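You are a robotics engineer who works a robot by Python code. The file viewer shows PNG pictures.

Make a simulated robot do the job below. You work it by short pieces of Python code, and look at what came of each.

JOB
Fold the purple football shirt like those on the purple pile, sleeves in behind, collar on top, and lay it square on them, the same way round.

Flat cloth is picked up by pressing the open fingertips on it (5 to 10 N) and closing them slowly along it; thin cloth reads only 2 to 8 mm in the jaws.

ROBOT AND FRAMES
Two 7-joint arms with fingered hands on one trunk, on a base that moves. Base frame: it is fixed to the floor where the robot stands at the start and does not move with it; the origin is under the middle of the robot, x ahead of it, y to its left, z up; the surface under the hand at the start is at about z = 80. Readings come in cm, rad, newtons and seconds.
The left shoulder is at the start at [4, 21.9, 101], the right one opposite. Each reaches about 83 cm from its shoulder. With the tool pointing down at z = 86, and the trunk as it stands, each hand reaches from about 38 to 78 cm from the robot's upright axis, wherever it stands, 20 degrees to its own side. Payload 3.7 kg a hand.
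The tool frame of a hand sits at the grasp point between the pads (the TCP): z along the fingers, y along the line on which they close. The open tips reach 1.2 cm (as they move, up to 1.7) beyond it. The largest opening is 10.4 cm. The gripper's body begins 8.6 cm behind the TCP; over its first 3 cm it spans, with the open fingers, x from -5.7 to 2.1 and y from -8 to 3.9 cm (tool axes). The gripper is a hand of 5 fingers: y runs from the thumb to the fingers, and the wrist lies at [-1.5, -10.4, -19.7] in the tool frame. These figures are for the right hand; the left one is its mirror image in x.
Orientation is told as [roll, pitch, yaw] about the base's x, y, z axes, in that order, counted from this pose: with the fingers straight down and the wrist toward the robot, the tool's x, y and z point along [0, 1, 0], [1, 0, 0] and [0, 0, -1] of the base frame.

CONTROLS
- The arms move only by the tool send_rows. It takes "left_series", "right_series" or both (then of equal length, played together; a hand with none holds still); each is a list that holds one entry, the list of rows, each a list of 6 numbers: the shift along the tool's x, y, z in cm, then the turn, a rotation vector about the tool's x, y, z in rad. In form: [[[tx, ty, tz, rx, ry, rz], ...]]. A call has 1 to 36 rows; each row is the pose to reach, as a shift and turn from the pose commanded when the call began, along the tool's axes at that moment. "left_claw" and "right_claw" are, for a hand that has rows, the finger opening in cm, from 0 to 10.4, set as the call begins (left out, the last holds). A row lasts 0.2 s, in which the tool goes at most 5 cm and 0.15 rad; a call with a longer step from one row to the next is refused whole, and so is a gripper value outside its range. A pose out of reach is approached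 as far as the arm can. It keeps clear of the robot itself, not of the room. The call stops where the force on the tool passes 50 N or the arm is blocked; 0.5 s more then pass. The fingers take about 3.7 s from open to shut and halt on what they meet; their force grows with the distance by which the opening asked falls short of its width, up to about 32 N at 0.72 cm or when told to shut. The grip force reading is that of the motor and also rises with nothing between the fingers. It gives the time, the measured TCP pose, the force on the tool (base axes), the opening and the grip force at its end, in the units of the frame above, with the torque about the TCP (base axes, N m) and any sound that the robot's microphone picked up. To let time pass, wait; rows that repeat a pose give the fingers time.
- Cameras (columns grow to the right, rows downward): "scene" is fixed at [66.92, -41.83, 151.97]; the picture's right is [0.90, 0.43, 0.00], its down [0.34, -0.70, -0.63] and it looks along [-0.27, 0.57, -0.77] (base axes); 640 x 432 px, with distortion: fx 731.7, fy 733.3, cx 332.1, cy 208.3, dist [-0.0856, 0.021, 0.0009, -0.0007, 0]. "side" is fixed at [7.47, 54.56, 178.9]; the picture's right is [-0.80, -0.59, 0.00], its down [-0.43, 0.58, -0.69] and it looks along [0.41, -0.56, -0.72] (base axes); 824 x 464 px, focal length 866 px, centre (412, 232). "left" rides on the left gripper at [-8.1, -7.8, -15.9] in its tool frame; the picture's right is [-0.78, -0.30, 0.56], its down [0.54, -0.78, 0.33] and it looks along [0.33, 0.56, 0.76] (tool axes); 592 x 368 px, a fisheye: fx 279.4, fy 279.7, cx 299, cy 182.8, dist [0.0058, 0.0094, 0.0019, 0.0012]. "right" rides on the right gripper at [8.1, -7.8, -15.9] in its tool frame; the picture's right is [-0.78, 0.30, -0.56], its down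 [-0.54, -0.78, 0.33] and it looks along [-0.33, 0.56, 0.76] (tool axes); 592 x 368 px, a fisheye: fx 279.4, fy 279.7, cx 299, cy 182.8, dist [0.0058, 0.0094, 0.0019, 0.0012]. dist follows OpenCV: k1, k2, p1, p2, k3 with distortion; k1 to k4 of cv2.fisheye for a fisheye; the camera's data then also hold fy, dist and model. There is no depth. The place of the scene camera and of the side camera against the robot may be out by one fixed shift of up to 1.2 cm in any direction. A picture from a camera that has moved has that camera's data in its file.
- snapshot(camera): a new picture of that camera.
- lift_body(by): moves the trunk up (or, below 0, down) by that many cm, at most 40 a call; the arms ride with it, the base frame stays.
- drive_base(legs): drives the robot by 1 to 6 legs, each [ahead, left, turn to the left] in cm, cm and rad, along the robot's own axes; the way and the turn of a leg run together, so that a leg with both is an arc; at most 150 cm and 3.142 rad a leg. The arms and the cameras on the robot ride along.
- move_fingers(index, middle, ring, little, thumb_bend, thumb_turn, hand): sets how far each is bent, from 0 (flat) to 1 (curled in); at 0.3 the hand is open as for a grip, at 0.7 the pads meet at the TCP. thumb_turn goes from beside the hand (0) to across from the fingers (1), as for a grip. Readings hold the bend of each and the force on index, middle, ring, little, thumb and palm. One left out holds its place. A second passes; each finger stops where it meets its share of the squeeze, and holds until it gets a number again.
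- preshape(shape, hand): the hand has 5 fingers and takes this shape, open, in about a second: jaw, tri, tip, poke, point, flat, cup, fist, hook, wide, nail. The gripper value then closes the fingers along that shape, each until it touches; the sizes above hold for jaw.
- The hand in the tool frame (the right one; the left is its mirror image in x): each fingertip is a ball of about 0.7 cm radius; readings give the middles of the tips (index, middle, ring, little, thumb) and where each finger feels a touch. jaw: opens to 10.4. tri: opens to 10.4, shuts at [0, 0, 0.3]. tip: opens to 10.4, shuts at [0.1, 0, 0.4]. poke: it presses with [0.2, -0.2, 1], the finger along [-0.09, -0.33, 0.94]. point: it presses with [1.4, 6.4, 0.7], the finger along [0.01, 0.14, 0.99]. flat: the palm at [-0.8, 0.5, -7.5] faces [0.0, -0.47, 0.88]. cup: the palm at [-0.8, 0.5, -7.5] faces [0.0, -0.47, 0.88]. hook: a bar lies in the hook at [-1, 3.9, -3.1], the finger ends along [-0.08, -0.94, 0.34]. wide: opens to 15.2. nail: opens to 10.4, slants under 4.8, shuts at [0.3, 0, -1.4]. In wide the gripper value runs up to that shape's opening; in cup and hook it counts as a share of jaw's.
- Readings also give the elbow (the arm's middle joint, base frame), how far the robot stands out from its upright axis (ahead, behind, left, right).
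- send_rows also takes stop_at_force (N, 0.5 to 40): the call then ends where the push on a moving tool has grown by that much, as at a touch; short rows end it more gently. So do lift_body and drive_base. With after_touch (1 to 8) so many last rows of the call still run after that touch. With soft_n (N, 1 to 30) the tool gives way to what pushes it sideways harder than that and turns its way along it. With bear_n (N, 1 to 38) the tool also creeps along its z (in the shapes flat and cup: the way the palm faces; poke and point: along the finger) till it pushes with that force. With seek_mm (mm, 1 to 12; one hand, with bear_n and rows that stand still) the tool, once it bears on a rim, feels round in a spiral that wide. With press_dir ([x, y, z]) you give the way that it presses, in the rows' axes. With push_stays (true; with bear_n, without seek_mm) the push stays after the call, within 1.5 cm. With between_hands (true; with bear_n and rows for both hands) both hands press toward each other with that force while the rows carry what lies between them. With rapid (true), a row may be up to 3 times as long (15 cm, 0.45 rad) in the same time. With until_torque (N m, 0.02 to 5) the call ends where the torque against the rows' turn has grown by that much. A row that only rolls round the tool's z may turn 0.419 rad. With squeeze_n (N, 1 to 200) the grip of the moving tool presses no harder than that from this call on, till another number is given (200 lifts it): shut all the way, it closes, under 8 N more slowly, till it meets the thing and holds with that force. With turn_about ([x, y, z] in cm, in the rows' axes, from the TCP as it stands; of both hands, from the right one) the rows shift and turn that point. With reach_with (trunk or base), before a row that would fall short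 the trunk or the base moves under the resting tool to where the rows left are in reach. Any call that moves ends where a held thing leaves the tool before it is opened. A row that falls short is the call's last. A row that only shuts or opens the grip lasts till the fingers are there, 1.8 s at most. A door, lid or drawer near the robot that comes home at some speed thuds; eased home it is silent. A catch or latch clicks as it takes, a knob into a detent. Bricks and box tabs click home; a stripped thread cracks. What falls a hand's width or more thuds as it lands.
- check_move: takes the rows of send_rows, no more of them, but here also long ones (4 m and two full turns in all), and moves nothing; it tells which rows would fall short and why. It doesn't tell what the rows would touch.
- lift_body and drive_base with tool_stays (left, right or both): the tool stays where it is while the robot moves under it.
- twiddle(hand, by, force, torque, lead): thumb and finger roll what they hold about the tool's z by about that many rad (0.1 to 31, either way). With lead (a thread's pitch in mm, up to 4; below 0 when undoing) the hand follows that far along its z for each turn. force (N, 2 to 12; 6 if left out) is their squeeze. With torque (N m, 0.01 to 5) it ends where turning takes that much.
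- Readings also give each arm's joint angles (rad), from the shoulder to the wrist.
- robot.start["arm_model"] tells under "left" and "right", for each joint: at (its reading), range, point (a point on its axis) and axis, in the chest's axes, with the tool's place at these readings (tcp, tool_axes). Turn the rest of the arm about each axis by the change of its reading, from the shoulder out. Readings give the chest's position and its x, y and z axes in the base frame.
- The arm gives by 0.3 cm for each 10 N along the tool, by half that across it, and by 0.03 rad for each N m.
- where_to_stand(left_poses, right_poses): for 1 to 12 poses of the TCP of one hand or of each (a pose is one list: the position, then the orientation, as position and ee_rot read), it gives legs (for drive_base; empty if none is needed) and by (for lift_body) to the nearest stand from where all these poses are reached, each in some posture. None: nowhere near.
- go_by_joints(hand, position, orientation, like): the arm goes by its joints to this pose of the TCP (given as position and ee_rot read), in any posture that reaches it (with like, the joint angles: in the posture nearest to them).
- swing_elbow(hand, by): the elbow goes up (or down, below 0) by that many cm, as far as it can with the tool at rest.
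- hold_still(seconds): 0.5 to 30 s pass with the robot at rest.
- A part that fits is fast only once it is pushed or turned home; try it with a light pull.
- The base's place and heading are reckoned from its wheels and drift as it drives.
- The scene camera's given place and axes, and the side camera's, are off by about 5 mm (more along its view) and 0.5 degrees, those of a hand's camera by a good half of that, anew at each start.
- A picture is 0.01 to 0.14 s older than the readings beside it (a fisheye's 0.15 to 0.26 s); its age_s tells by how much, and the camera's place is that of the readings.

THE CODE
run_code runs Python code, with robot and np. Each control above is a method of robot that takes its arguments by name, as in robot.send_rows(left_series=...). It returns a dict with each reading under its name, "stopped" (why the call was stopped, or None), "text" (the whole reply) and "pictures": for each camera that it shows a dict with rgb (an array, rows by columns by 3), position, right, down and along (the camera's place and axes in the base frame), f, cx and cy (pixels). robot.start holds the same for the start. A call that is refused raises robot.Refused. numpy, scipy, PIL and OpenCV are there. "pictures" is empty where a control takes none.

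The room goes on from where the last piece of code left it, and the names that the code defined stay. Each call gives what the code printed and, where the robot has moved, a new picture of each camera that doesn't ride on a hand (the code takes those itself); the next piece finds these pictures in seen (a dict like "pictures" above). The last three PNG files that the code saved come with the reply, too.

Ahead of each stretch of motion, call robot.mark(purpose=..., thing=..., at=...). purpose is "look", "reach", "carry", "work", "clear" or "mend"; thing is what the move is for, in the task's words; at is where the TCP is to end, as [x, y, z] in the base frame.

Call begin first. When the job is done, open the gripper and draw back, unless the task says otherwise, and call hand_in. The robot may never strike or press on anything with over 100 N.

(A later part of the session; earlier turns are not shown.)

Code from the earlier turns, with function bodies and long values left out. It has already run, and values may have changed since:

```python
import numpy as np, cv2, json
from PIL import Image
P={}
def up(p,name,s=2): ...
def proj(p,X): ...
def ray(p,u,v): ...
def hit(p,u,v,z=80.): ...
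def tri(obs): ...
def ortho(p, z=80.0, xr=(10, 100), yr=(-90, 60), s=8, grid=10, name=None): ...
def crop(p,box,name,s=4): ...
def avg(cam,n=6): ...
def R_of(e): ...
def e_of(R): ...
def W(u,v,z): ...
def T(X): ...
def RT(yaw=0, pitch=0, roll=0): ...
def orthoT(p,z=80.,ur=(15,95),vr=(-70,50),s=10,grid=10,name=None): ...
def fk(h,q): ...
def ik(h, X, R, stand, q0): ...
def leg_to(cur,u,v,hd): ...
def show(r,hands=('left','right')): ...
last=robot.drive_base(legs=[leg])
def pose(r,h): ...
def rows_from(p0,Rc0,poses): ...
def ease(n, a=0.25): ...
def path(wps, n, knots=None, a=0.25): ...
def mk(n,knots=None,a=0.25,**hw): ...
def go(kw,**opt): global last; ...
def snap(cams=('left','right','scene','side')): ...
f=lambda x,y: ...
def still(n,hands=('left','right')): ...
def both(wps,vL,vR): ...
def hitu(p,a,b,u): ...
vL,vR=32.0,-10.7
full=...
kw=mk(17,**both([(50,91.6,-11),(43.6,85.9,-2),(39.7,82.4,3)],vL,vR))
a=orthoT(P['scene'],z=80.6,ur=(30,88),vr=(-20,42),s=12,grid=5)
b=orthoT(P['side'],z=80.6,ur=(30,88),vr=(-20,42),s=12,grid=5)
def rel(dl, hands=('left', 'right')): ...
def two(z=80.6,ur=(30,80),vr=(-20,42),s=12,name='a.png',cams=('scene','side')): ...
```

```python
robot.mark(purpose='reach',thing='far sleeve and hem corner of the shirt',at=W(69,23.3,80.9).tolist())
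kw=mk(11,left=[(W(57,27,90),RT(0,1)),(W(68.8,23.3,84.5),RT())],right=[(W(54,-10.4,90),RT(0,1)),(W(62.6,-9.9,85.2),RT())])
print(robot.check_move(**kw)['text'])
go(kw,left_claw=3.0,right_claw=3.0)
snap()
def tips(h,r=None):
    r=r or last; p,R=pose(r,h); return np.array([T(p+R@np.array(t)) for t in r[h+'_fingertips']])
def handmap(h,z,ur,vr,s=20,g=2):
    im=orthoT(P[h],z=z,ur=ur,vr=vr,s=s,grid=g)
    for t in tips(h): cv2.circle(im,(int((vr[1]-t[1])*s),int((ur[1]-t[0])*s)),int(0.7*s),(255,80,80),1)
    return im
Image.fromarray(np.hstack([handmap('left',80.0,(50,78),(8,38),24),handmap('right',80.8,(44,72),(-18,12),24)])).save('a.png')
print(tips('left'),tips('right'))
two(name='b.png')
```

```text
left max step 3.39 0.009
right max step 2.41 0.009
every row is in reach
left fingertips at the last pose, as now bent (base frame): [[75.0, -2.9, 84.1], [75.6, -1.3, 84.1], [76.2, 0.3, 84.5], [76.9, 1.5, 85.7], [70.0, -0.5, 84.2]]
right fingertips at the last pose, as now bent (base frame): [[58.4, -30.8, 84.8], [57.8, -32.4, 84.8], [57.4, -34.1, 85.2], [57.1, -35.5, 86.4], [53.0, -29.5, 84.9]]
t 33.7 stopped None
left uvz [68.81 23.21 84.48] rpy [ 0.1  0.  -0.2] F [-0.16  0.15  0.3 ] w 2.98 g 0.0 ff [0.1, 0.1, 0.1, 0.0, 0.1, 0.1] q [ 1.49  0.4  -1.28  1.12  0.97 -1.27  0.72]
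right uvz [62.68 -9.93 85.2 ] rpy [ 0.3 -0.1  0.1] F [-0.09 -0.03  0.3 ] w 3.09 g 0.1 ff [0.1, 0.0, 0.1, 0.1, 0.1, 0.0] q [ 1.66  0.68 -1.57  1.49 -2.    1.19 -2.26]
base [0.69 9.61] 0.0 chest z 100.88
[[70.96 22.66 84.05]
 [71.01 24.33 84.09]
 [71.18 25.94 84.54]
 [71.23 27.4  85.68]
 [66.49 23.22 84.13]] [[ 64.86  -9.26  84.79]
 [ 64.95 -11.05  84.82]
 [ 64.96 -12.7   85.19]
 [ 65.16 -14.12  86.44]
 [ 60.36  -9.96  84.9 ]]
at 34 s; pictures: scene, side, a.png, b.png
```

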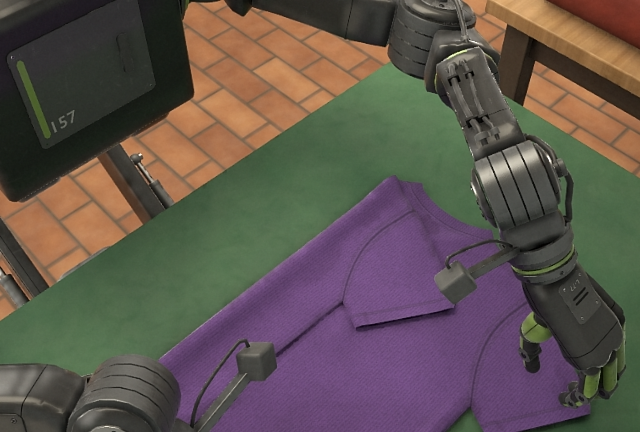

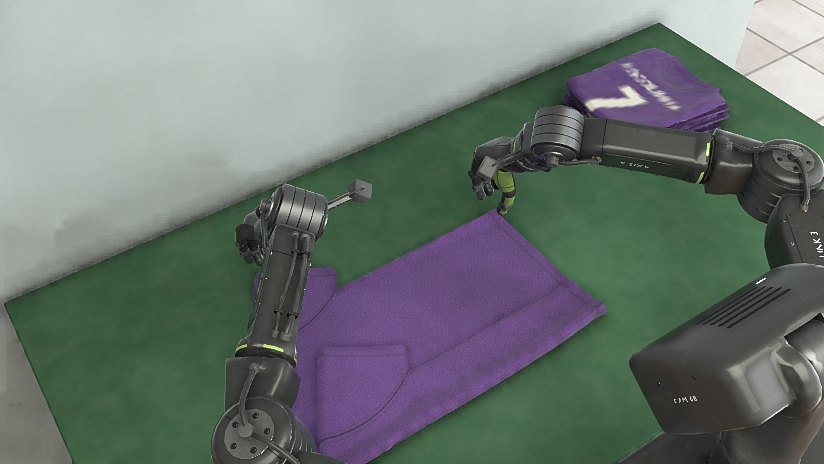

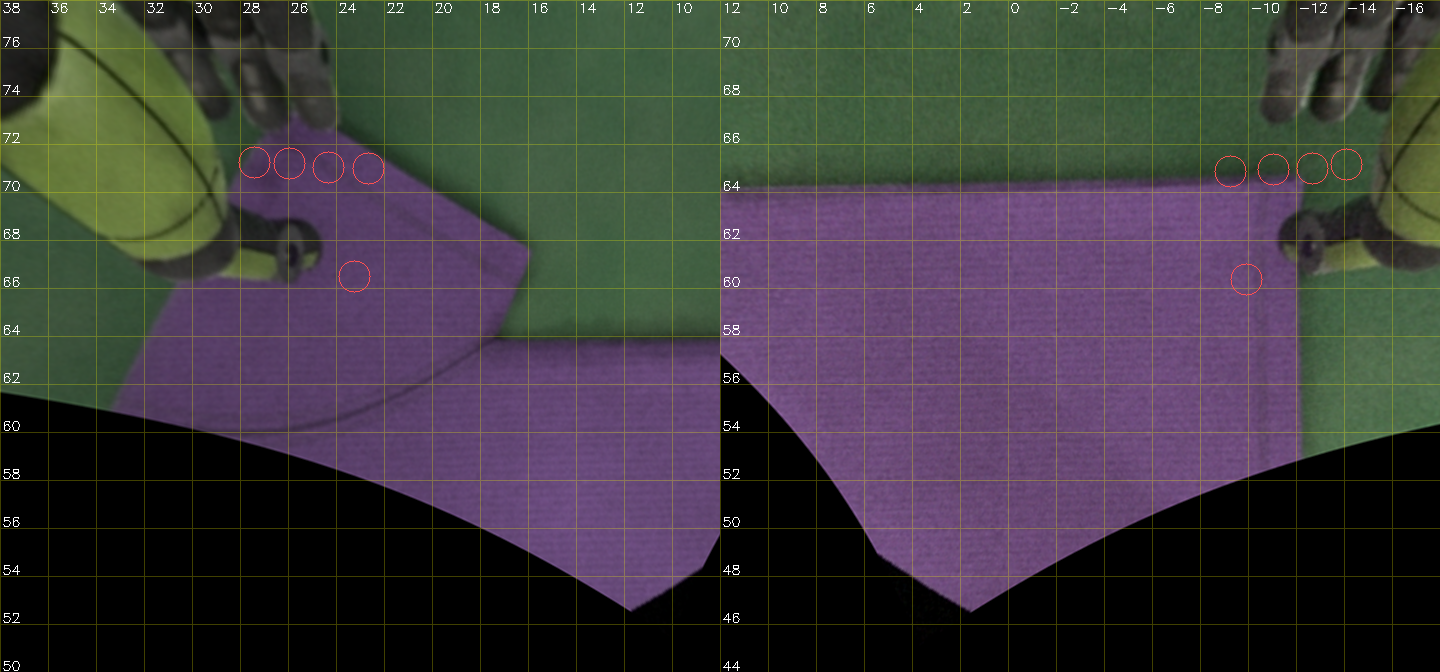

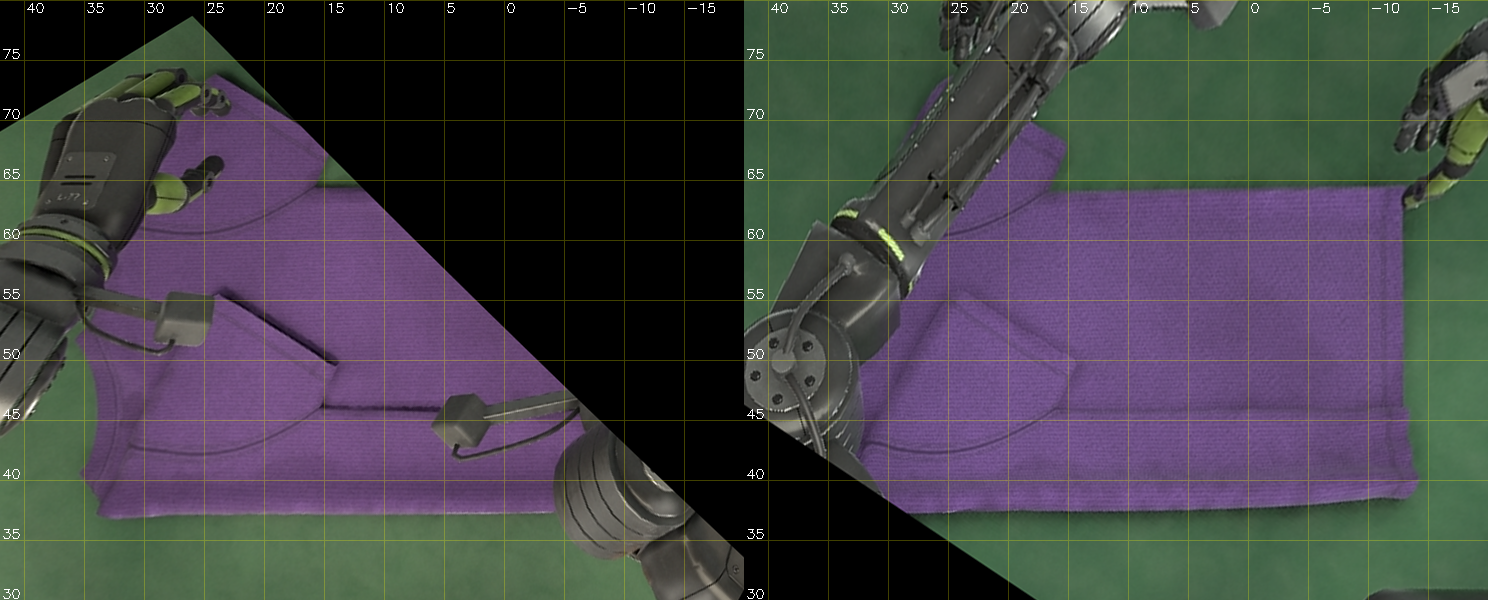

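```python
kw=mk(4,left=[(W(68.8,23.3,81.2),RT())],right=[(W(61.6,-9.9,81.95),RT())])
go(kw)
go(still(4),bear_n=7)
robot.mark(purpose='work',thing='far sleeve and hem corner of the shirt',at=W(68.8,23.3,80.9).tolist())
go(still(7),bear_n=7,left_claw=0,right_claw=0)
snap()
up(P['right'],'b.png');up(P['left'],'c.png'); two()
```

```text
left max step 1.02 0.001
right max step 1.06 0.002
t 34.9 stopped None
left uvz [68.81 23.29 81.19] rpy [ 0.1  0.  -0.1] F [-0.07  0.19  0.2 ] w 2.98 g 0.0 ff [0.0, 0.0, 0.0, 0.0, 0.0, 0.0] q [ 1.43  0.4  -1.29  1.13  0.93 -1.22  0.73]
right uvz [61.64 -9.84 81.98] rpy [ 0.4 -0.1  0.1] F [ 0.16 -0.15  0.3 ] w 3.09 g 0.0 ff [0.1, 0.0, 0.0, 0.0, 0.0, 0.0] q [ 1.6   0.71 -1.59  1.55 -2.05  1.15 -2.19]
base [0.7  9.62] 0.0 chest z 100.88
t 36.4 stopped None
left uvz [68.81 23.29 80.86] rpy [-0.  -0.3 -0.1] F [0.11 0.57 6.7 ] w 3.07 g 0.1 ff [0.0, 0.1, 0.1, 0.1, 0.1, 0.0] q [ 1.42  0.4  -1.29  1.12  0.92 -1.21  0.73]
right uvz [61.63 -9.81 81.62] rpy [ 0.  -0.1  0.1] F [ 0.4  -0.81  7.9 ] w 2.92 g 0.1 ff [0.0, 0.1, 0.0, 0.1, 0.0, 0.0] q [ 1.6   0.7  -1.59  1.54 -2.06  1.15 -2.2 ]
base [0.7  9.62] 0.0 chest z 100.91
t 39.6 stopped None
left uvz [68.81 23.29 80.89] rpy [-0.1 -0.3 -0.2] F [-1.49  0.31  6.1 ] w 0.0 g 32.5 ff [0.0, 0.1, 0.0, 0.0, 0.1, 0.1] q [ 1.42  0.4  -1.28  1.12  0.92 -1.21  0.73]
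right uvz [61.59 -9.83 81.61] rpy [0.  0.  0.1] F [-1.14 -1.26  7.6 ] w 0.0 g 31.7 ff [0.0, 0.0, 0.0, 0.0, 0.0, 0.1] q [ 1.6   0.7  -1.59  1.54 -2.06  1.15 -2.2 ]
base [0.69 9.61] 0.0 chest z 100.9
at 40 s; pictures: scene, side, b.png, c.png, a.png
```

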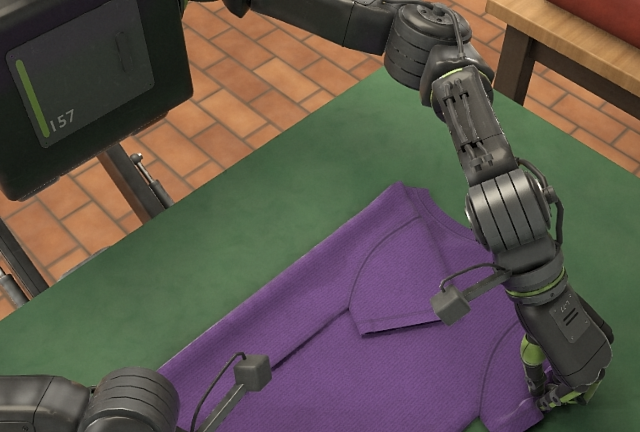

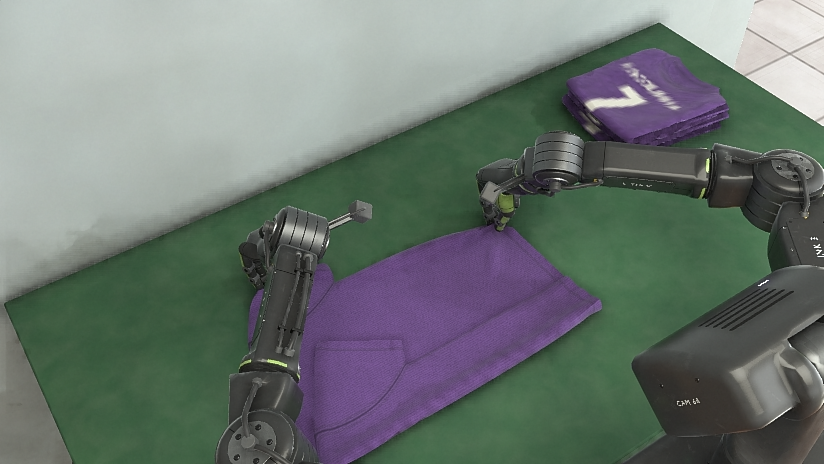

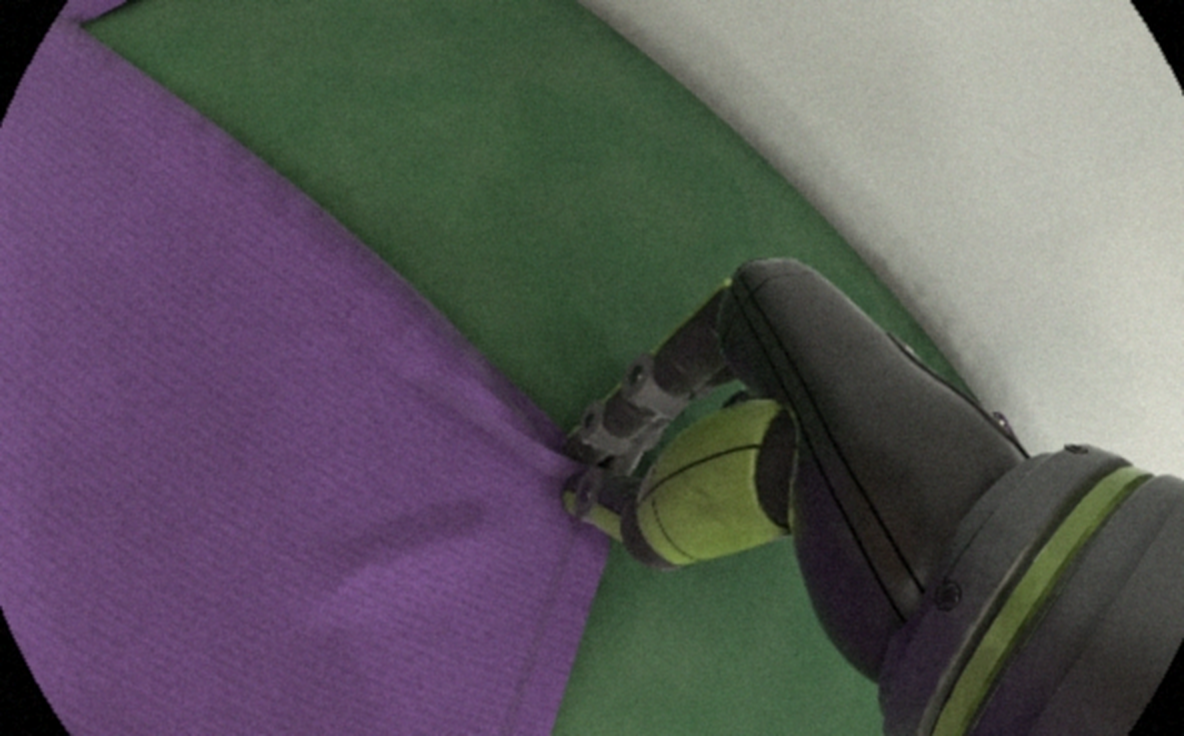

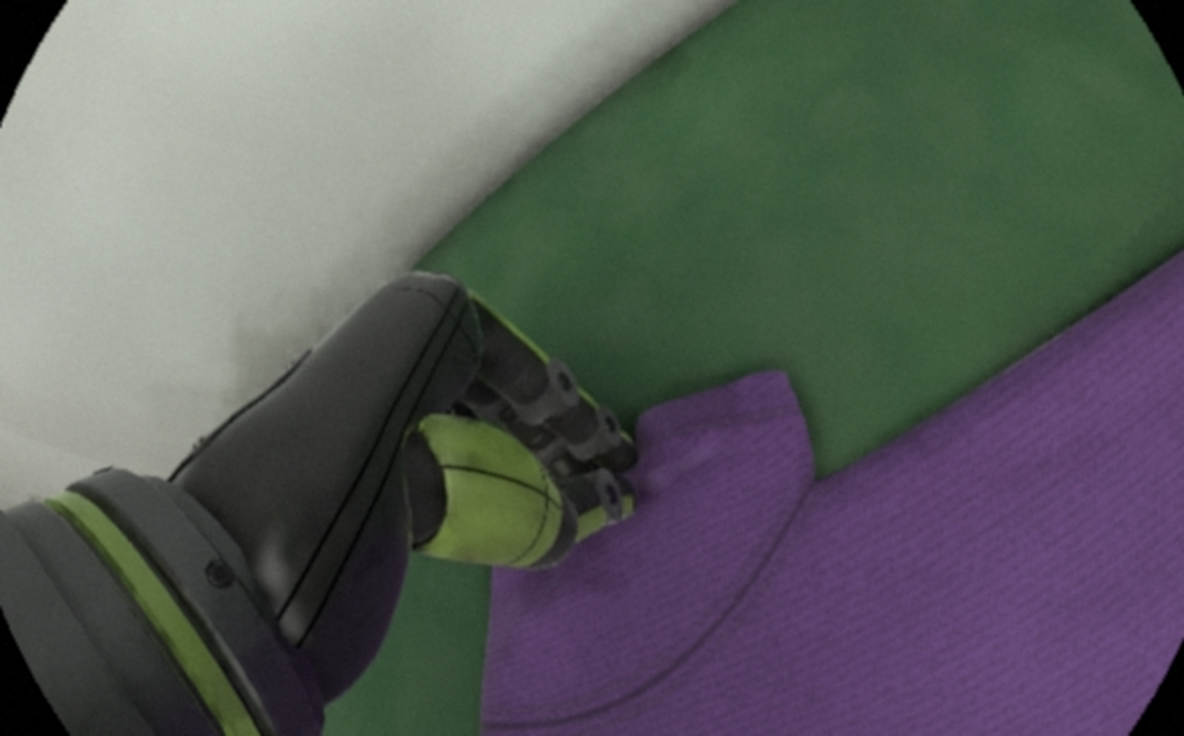

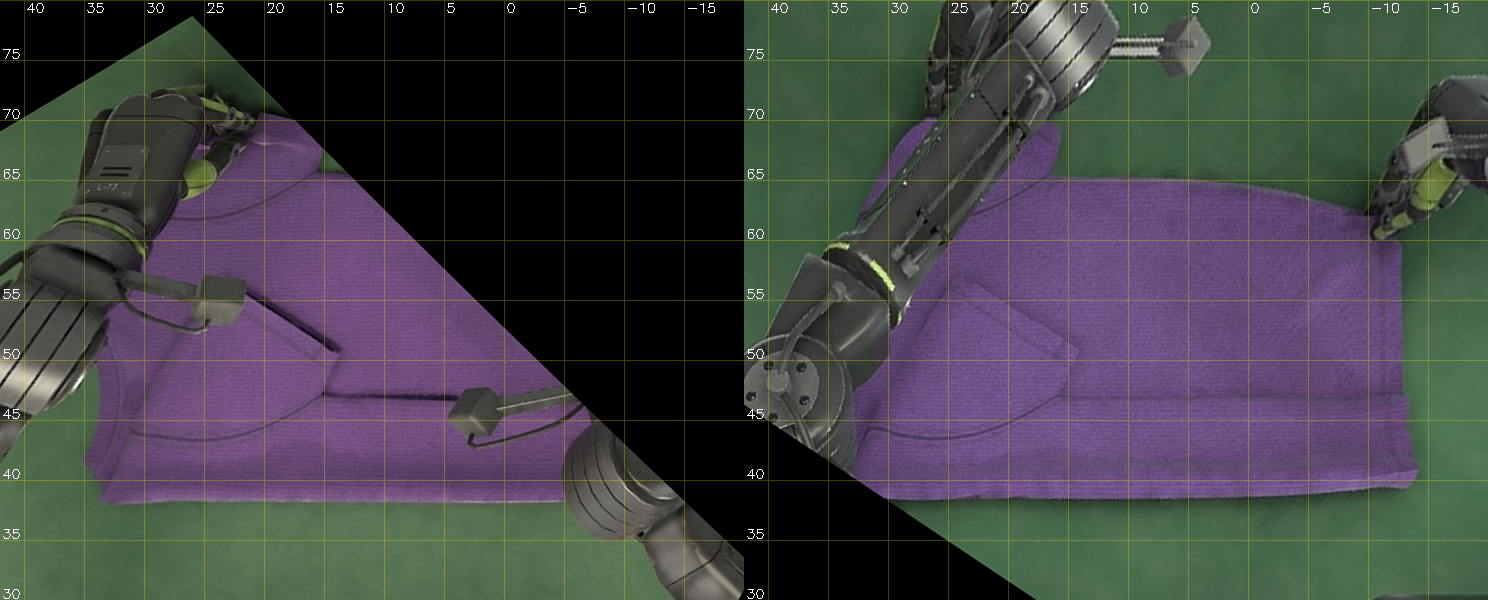

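```python
robot.mark(purpose='work',thing='far sleeve and side of the shirt',at=W(46.8,23.3,83).tolist())
kw=mk(13,knots=[0,0.3,0.65,1],left=[(W(66.8,23.3,85.8),RT(0,-4)),(W(61.5,23.3,90.6),RT(0,-11)),(W(54.5,23.3,91.2),RT(0,-18))],
 right=[(W(61.0,-9.9,83.8),RT(0,-7)),(W(59.5,-10.0,85.8),RT(0,-18)),(W(57.2,-10.1,86.2),RT(0,-28))])
print(robot.check_move(**kw)['text'])
go(kw)
snap()
up(P['right'],'b.png');up(P['left'],'c.png')
```

```text
left max step 2.12 0.036
right max step 0.76 0.055
every row is in reach
left fingertips at the last pose, as now bent (base frame): [[59.5, 2.6, 90.4], [59.8, 4.4, 90.5], [60.1, 6.1, 90.8], [60.4, 7.4, 92.0], [58.6, 3.6, 90.2]]
right fingertips at the last pose, as now bent (base frame): [[51.0, -28.4, 85.4], [50.7, -29.8, 85.5], [49.5, -31.5, 85.7], [48.6, -32.8, 86.9], [49.7, -28.6, 84.9]]
t 42.7 stopped None
left uvz [54.58 23.25 90.76] rpy [ -0.1 -17.9   0.4] F [-0.15 -0.16  0.1 ] w 0.0 g 31.9 ff [0.1, 0.1, 0.0, 0.0, 0.0, 0.1] q [ 1.47  0.75 -1.24  2.06  0.71 -1.52  1.21]
right uvz [ 57.24 -10.09  85.73] rpy [ -0.1 -28.2  -0. ] F [-0.27 -0.42 -0.5 ] w 0.0 g 32.1 ff [0.0, 0.0, 0.0, 0.0, 0.0, 0.0] q [ 1.52  0.95 -1.59  2.09 -2.74  1.17 -1.73]
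base [0.7  9.62] 0.0 chest z 100.47
at 43 s; pictures: scene, side, b.png, c.png
```

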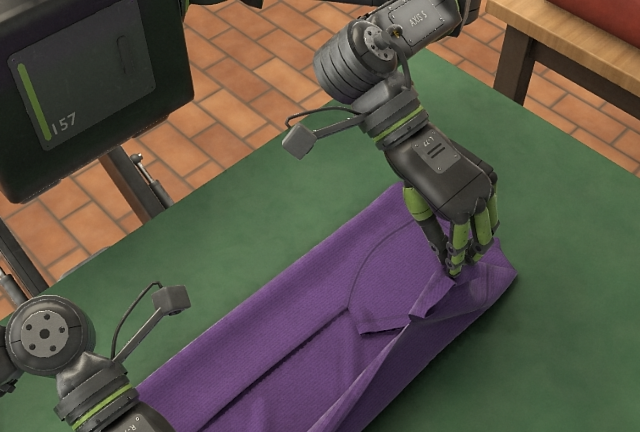

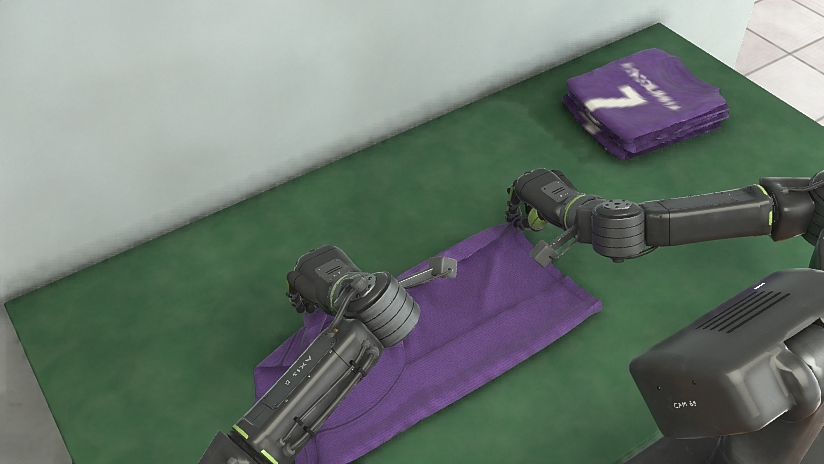

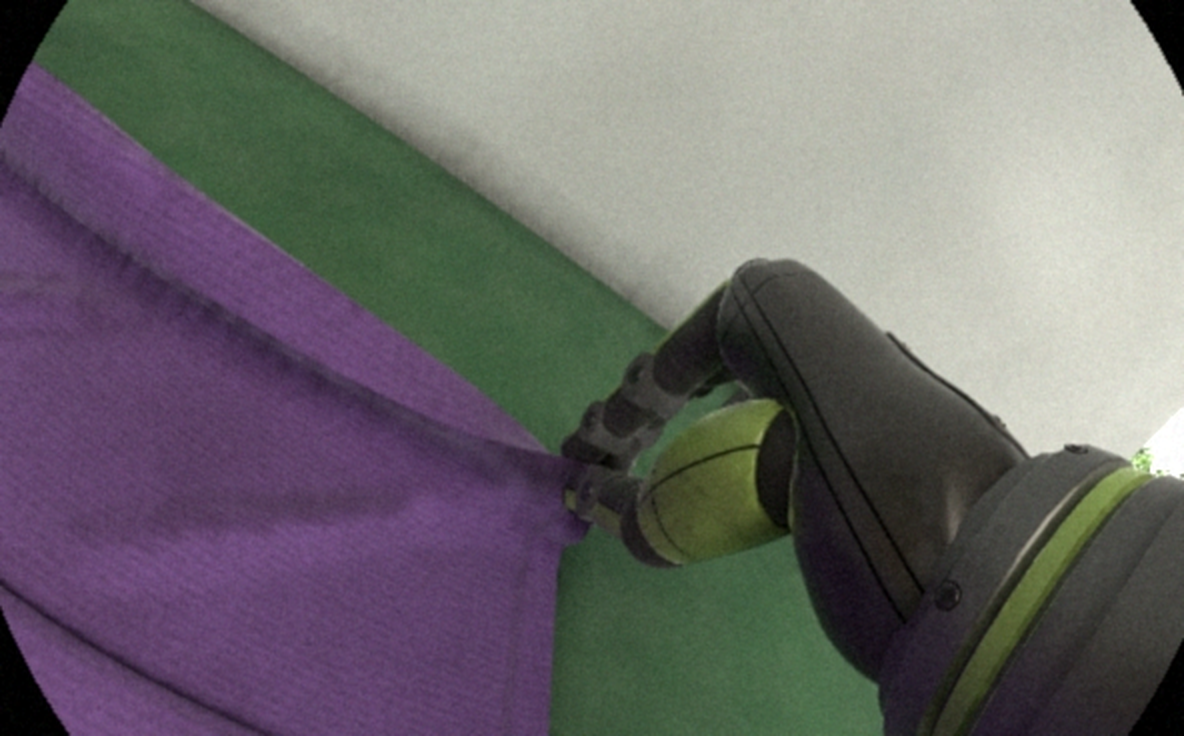

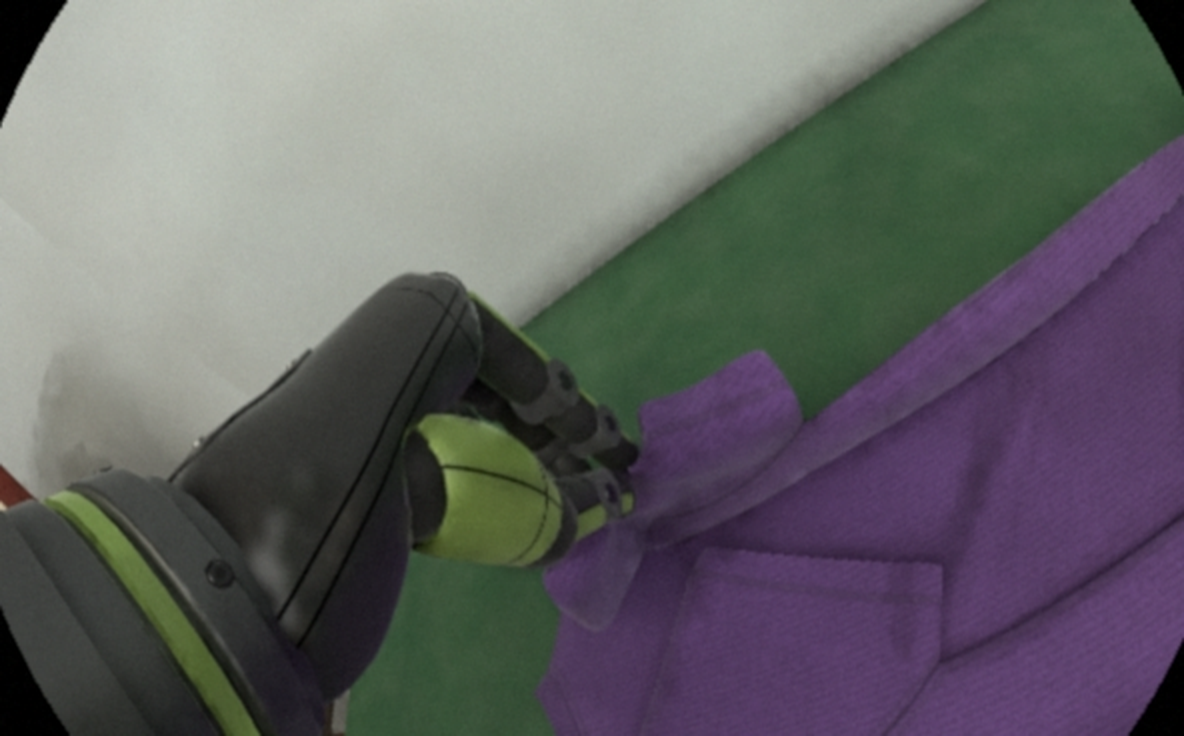

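```python
snap()
crop(P['scene'],(240,160,580,432),'a.png',4)
crop(P['side'],(240,170,620,464),'b.png',4)
two(name='c.png')
```

```text
at 43 s; pictures: a.png, b.png, c.png
```

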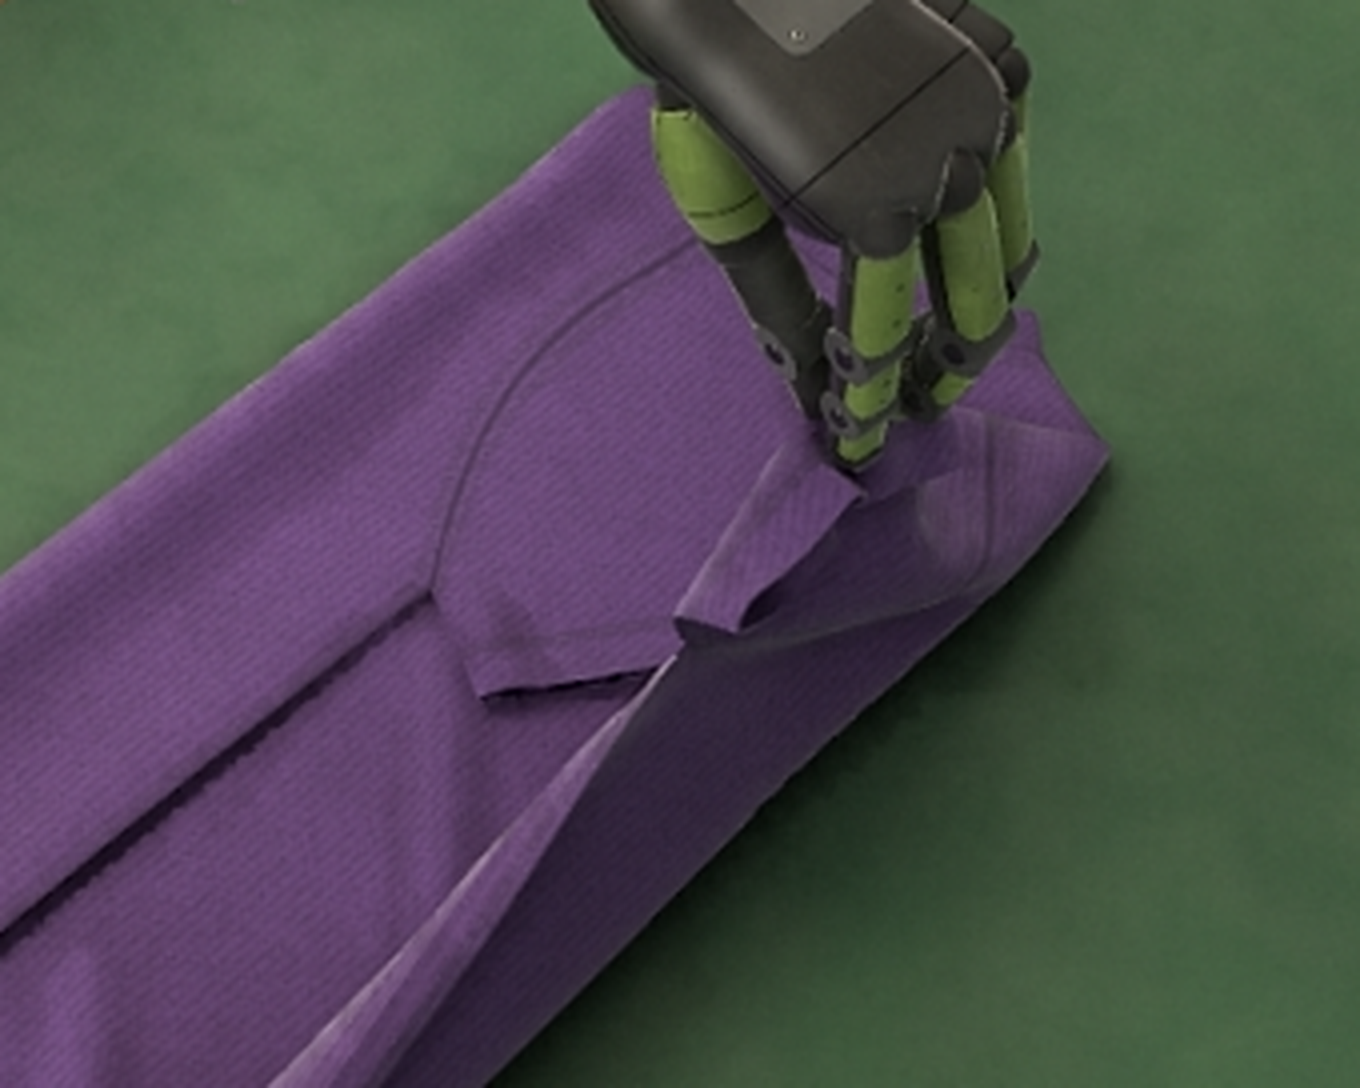

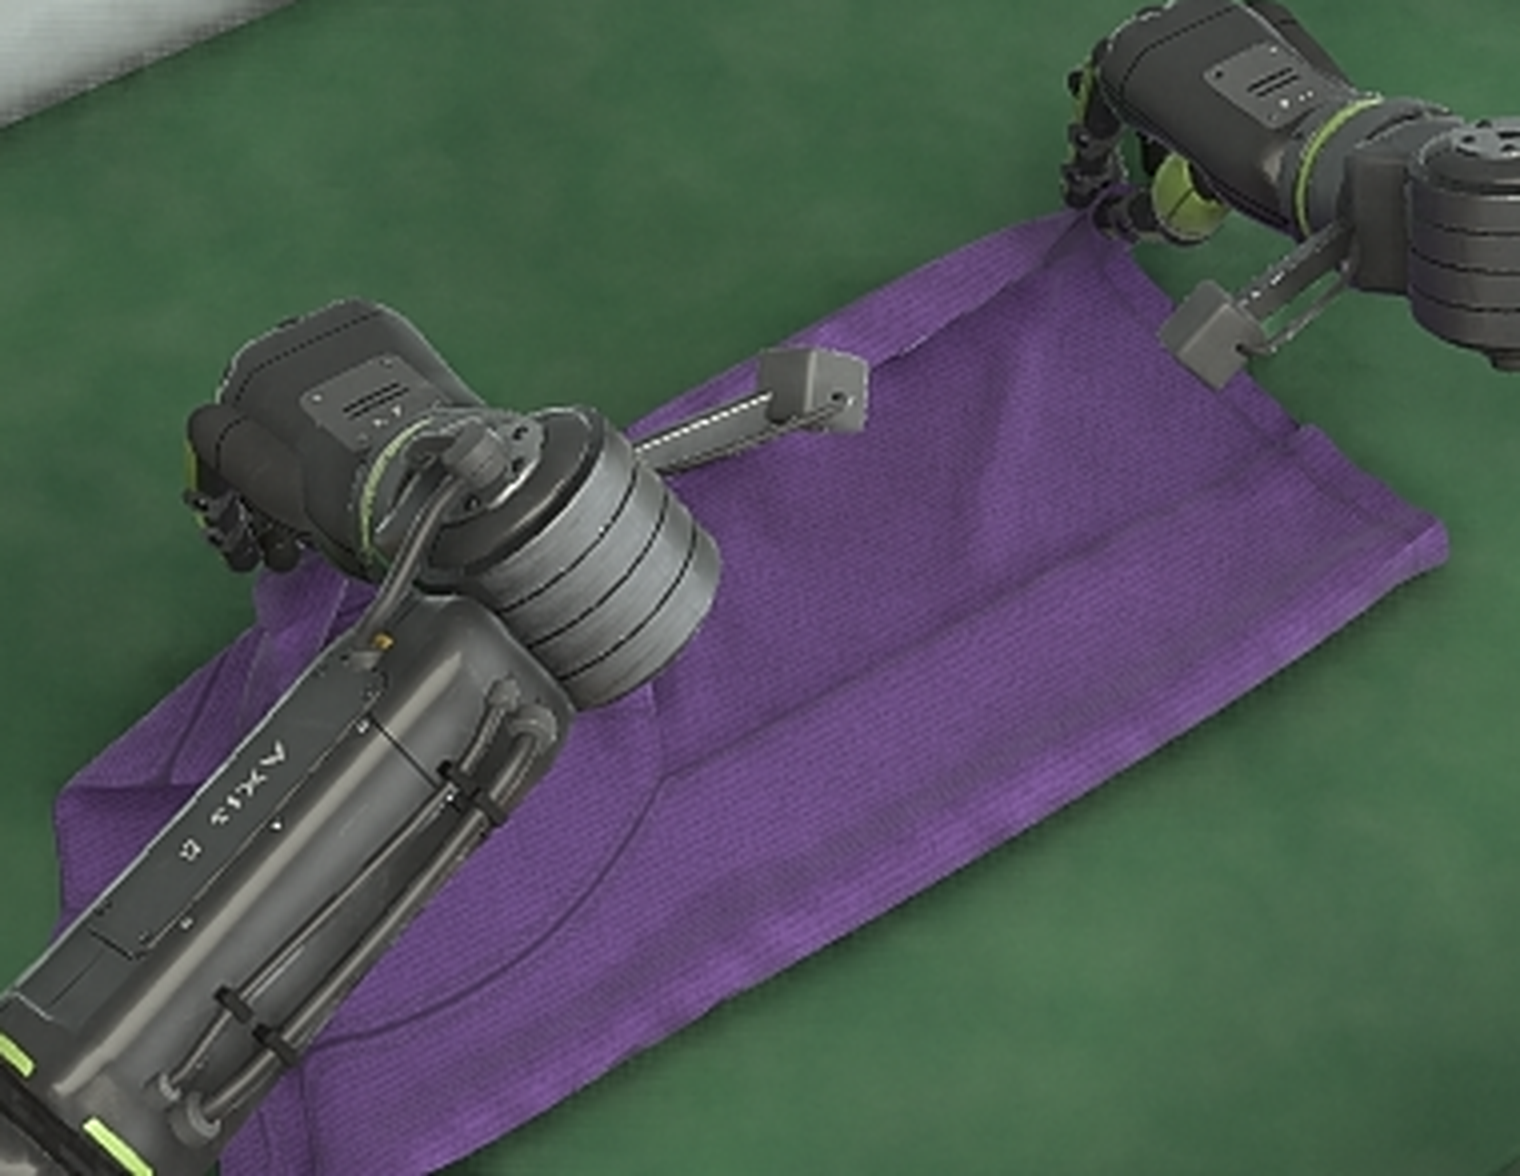

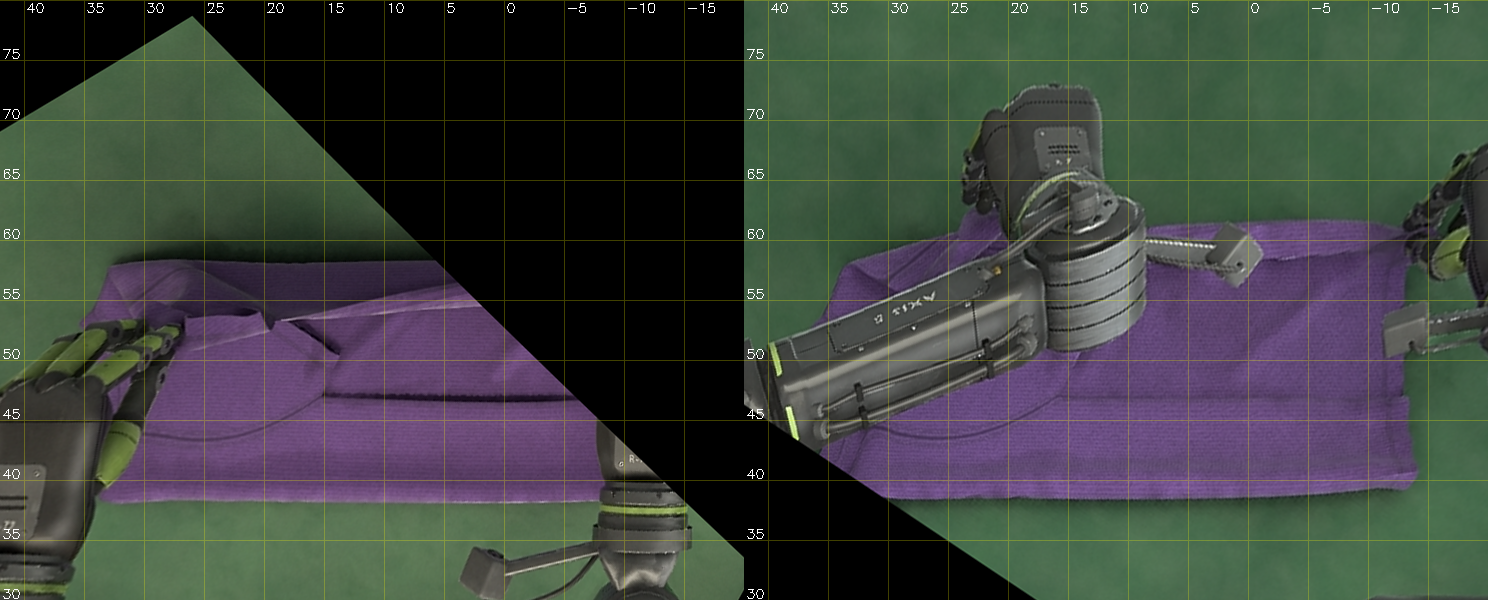

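```python
kw=mk(10,knots=[0,0.5,1],left=[(W(49.8,23.3,87.8),RT(0,-22)),(W(46.7,23.3,83.2),RT(0,-24))],
 right=[(W(55.6,-10.1,84.9),RT(0,-34)),(W(54.4,-10.1,83.2),RT(0,-38))])
print(robot.check_move(**kw)['text'])
go(kw)
snap()
up(P['right'],'b.png');up(P['left'],'c.png');two()
```

```text
left max step 1.42 0.019
right max step 0.54 0.026
right hand would fall short: row 4, 5, 6, 7, 8, 9, 10 (row 4: joint 5 at its end (1 is at the shoulder); short by 0.3 cm and 0.017 rad; another posture of the arm reaches the last pose; with reach_with the robot looks for a place from which the rows are in reach)
left fingertips at the last pose, as now bent (base frame): [[52.2, 5.3, 83.0], [52.5, 7.1, 82.9], [52.8, 8.8, 83.2], [53.0, 10.2, 84.4], [51.3, 6.3, 82.7]]
right fingertips at the last pose, as now bent (base frame): [[48.4, -27.5, 83.0], [48.0, -28.8, 83.1], [46.8, -30.5, 83.2], [45.8, -31.8, 84.2], [47.1, -27.7, 82.3]]
t 44.6 stopped None
left uvz [50.81 23.27 88.65] rpy [  0.1 -20.7  -0.2] F [-0.15 -0.16  0.1 ] w 0.0 g 32.1 ff [0.0, 0.1, 0.0, 0.0, 0.0, 0.0] q [ 1.4   0.81 -1.27  2.25  0.6  -1.56  1.31]
right uvz [ 56.18 -10.18  85.33] rpy [  0.2 -31.7  -0.3] F [-0.21 -0.61 -0.5 ] w 0.0 g 32.0 ff [0.0, 0.1, 0.0, 0.0, 0.1, 0.1] q [ 1.68  0.96 -1.84  2.15 -2.87  1.15 -1.52]
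base [0.7  9.62] 0.0 chest z 100.63
at 45 s; pictures: scene, side, b.png, c.png, a.png
```

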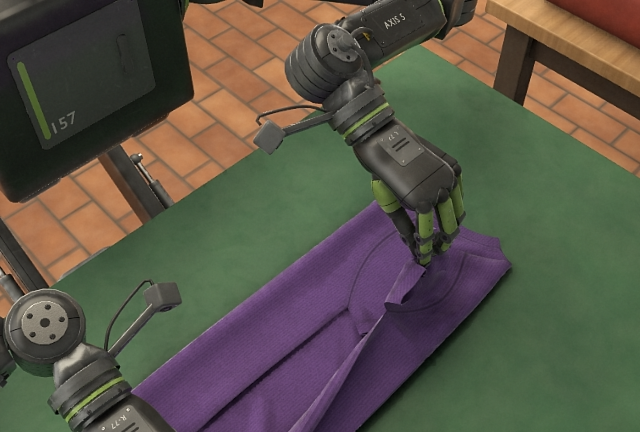

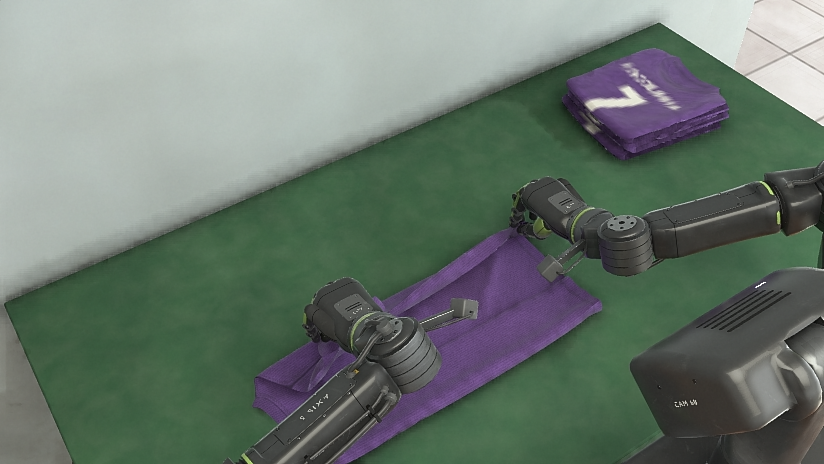

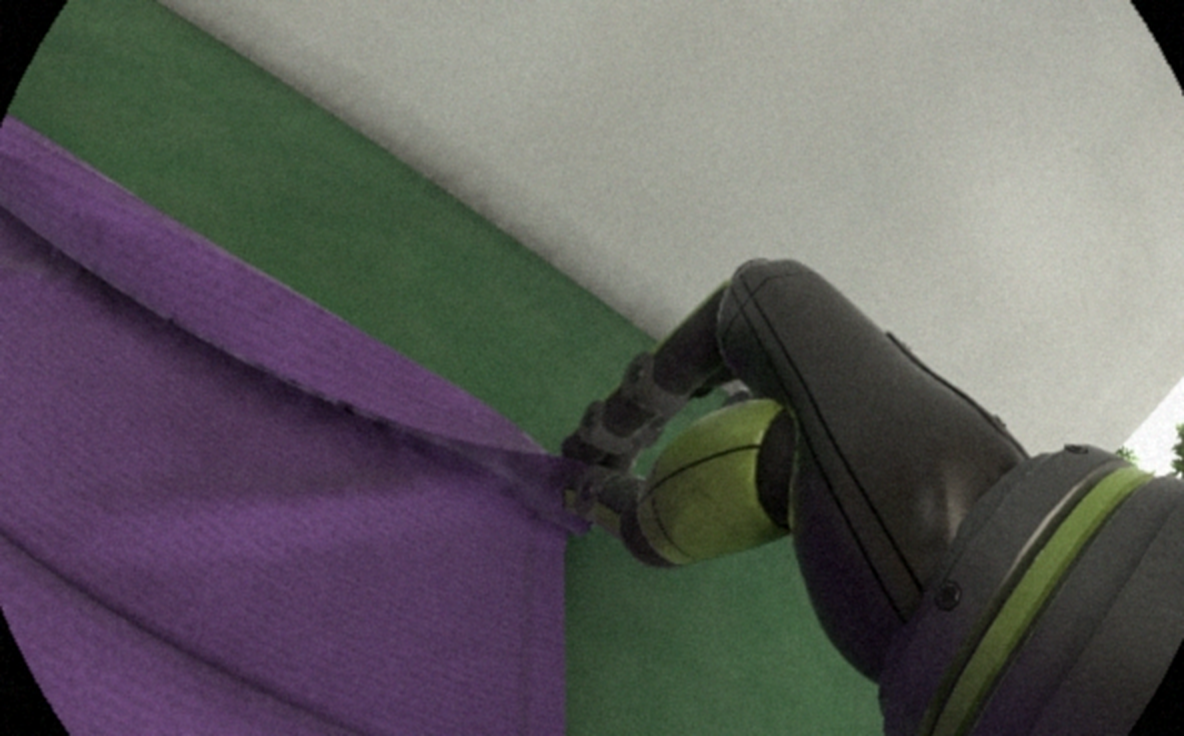

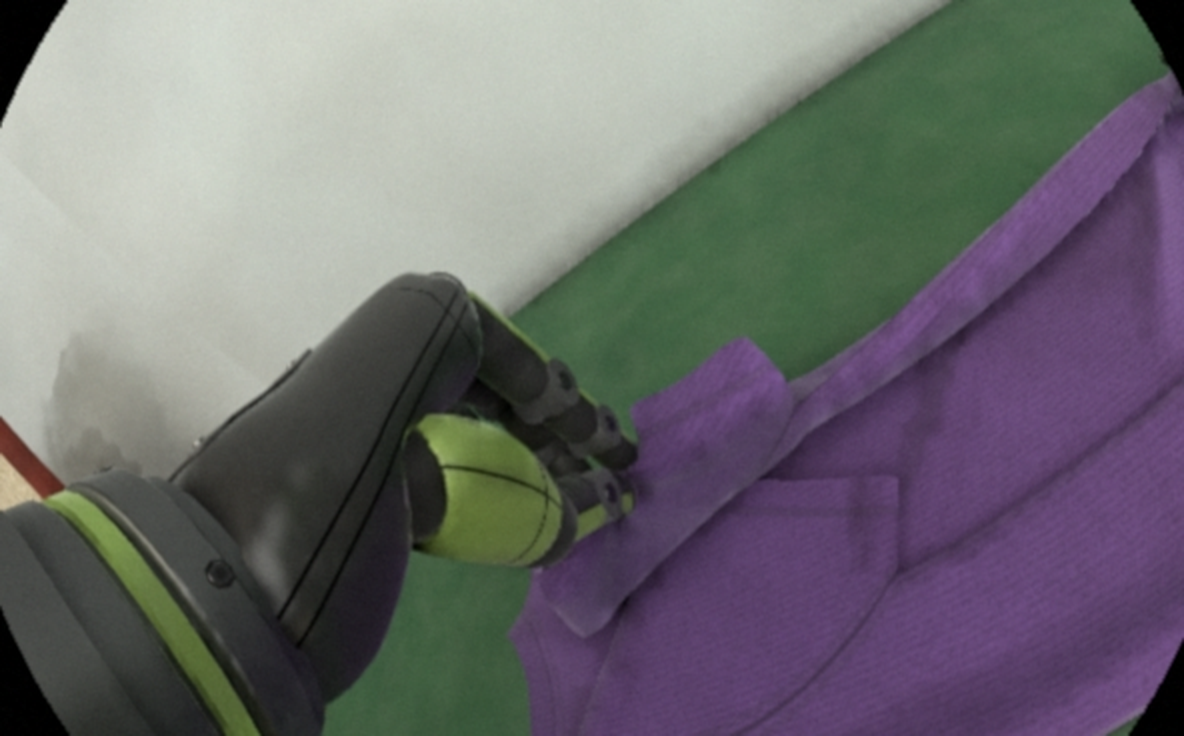

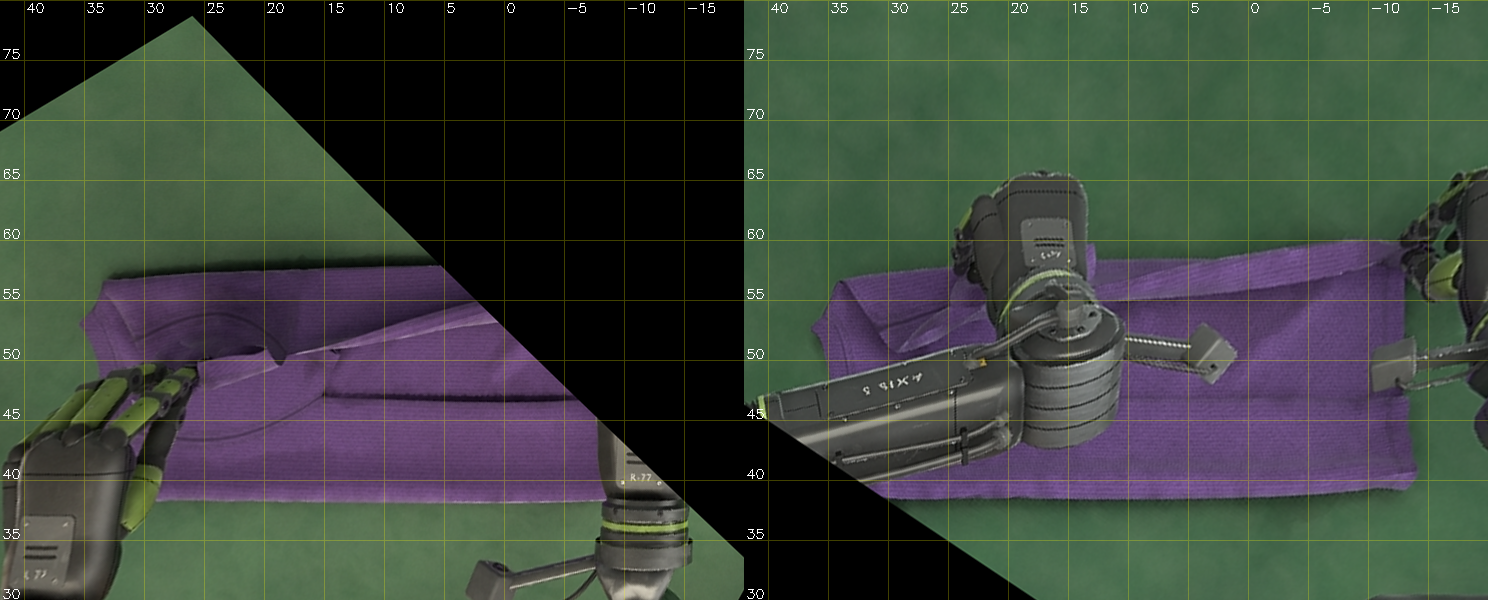

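```python
def ok(kw):
    t=robot.check_move(**kw)['text']; good=t.startswith('every row is in reach')
    if not good: print(t)
    return good
kw=mk(8,knots=[0,0.5,1],left=[(W(48.6,23.5,86.2),RT(0,-22)),(W(47.1,23.7,83.2),RT(0,-23))],
 right=[(W(55.1,-10.2,84.3),RT(0,-27)),(W(54.2,-10.2,83.0),RT(0,-22))])
if ok(kw): go(kw)
snap()
up(P['right'],'b.png');up(P['left'],'c.png');two()
```

```text
left max step 1.04 0.007
right max step 0.49 0.027
t 47.1 stopped None
left uvz [47.09 23.75 83.12] rpy [  0.1 -23.4   0.3] F [-0.15 -0.16  0.1 ] w 0.0 g 31.9 ff [0.0, 0.0, 0.1, 0.0, 0.0, 0.1] q [ 1.24  0.86 -1.36  2.4   0.34 -1.58  1.44]
right uvz [ 54.26 -10.19  83.  ] rpy [  0.  -22.    0.2] F [-0.25 -0.2  -0.1 ] w 0.0 g 32.6 ff [0.1, 0.0, 0.1, 0.1, 0.1, 0.0] q [ 1.71  0.96 -1.85  2.15 -2.65  1.13 -1.62]
base [0.7  9.62] 0.0 chest z 100.61
at 48 s; pictures: scene, side, b.png, c.png, a.png
```

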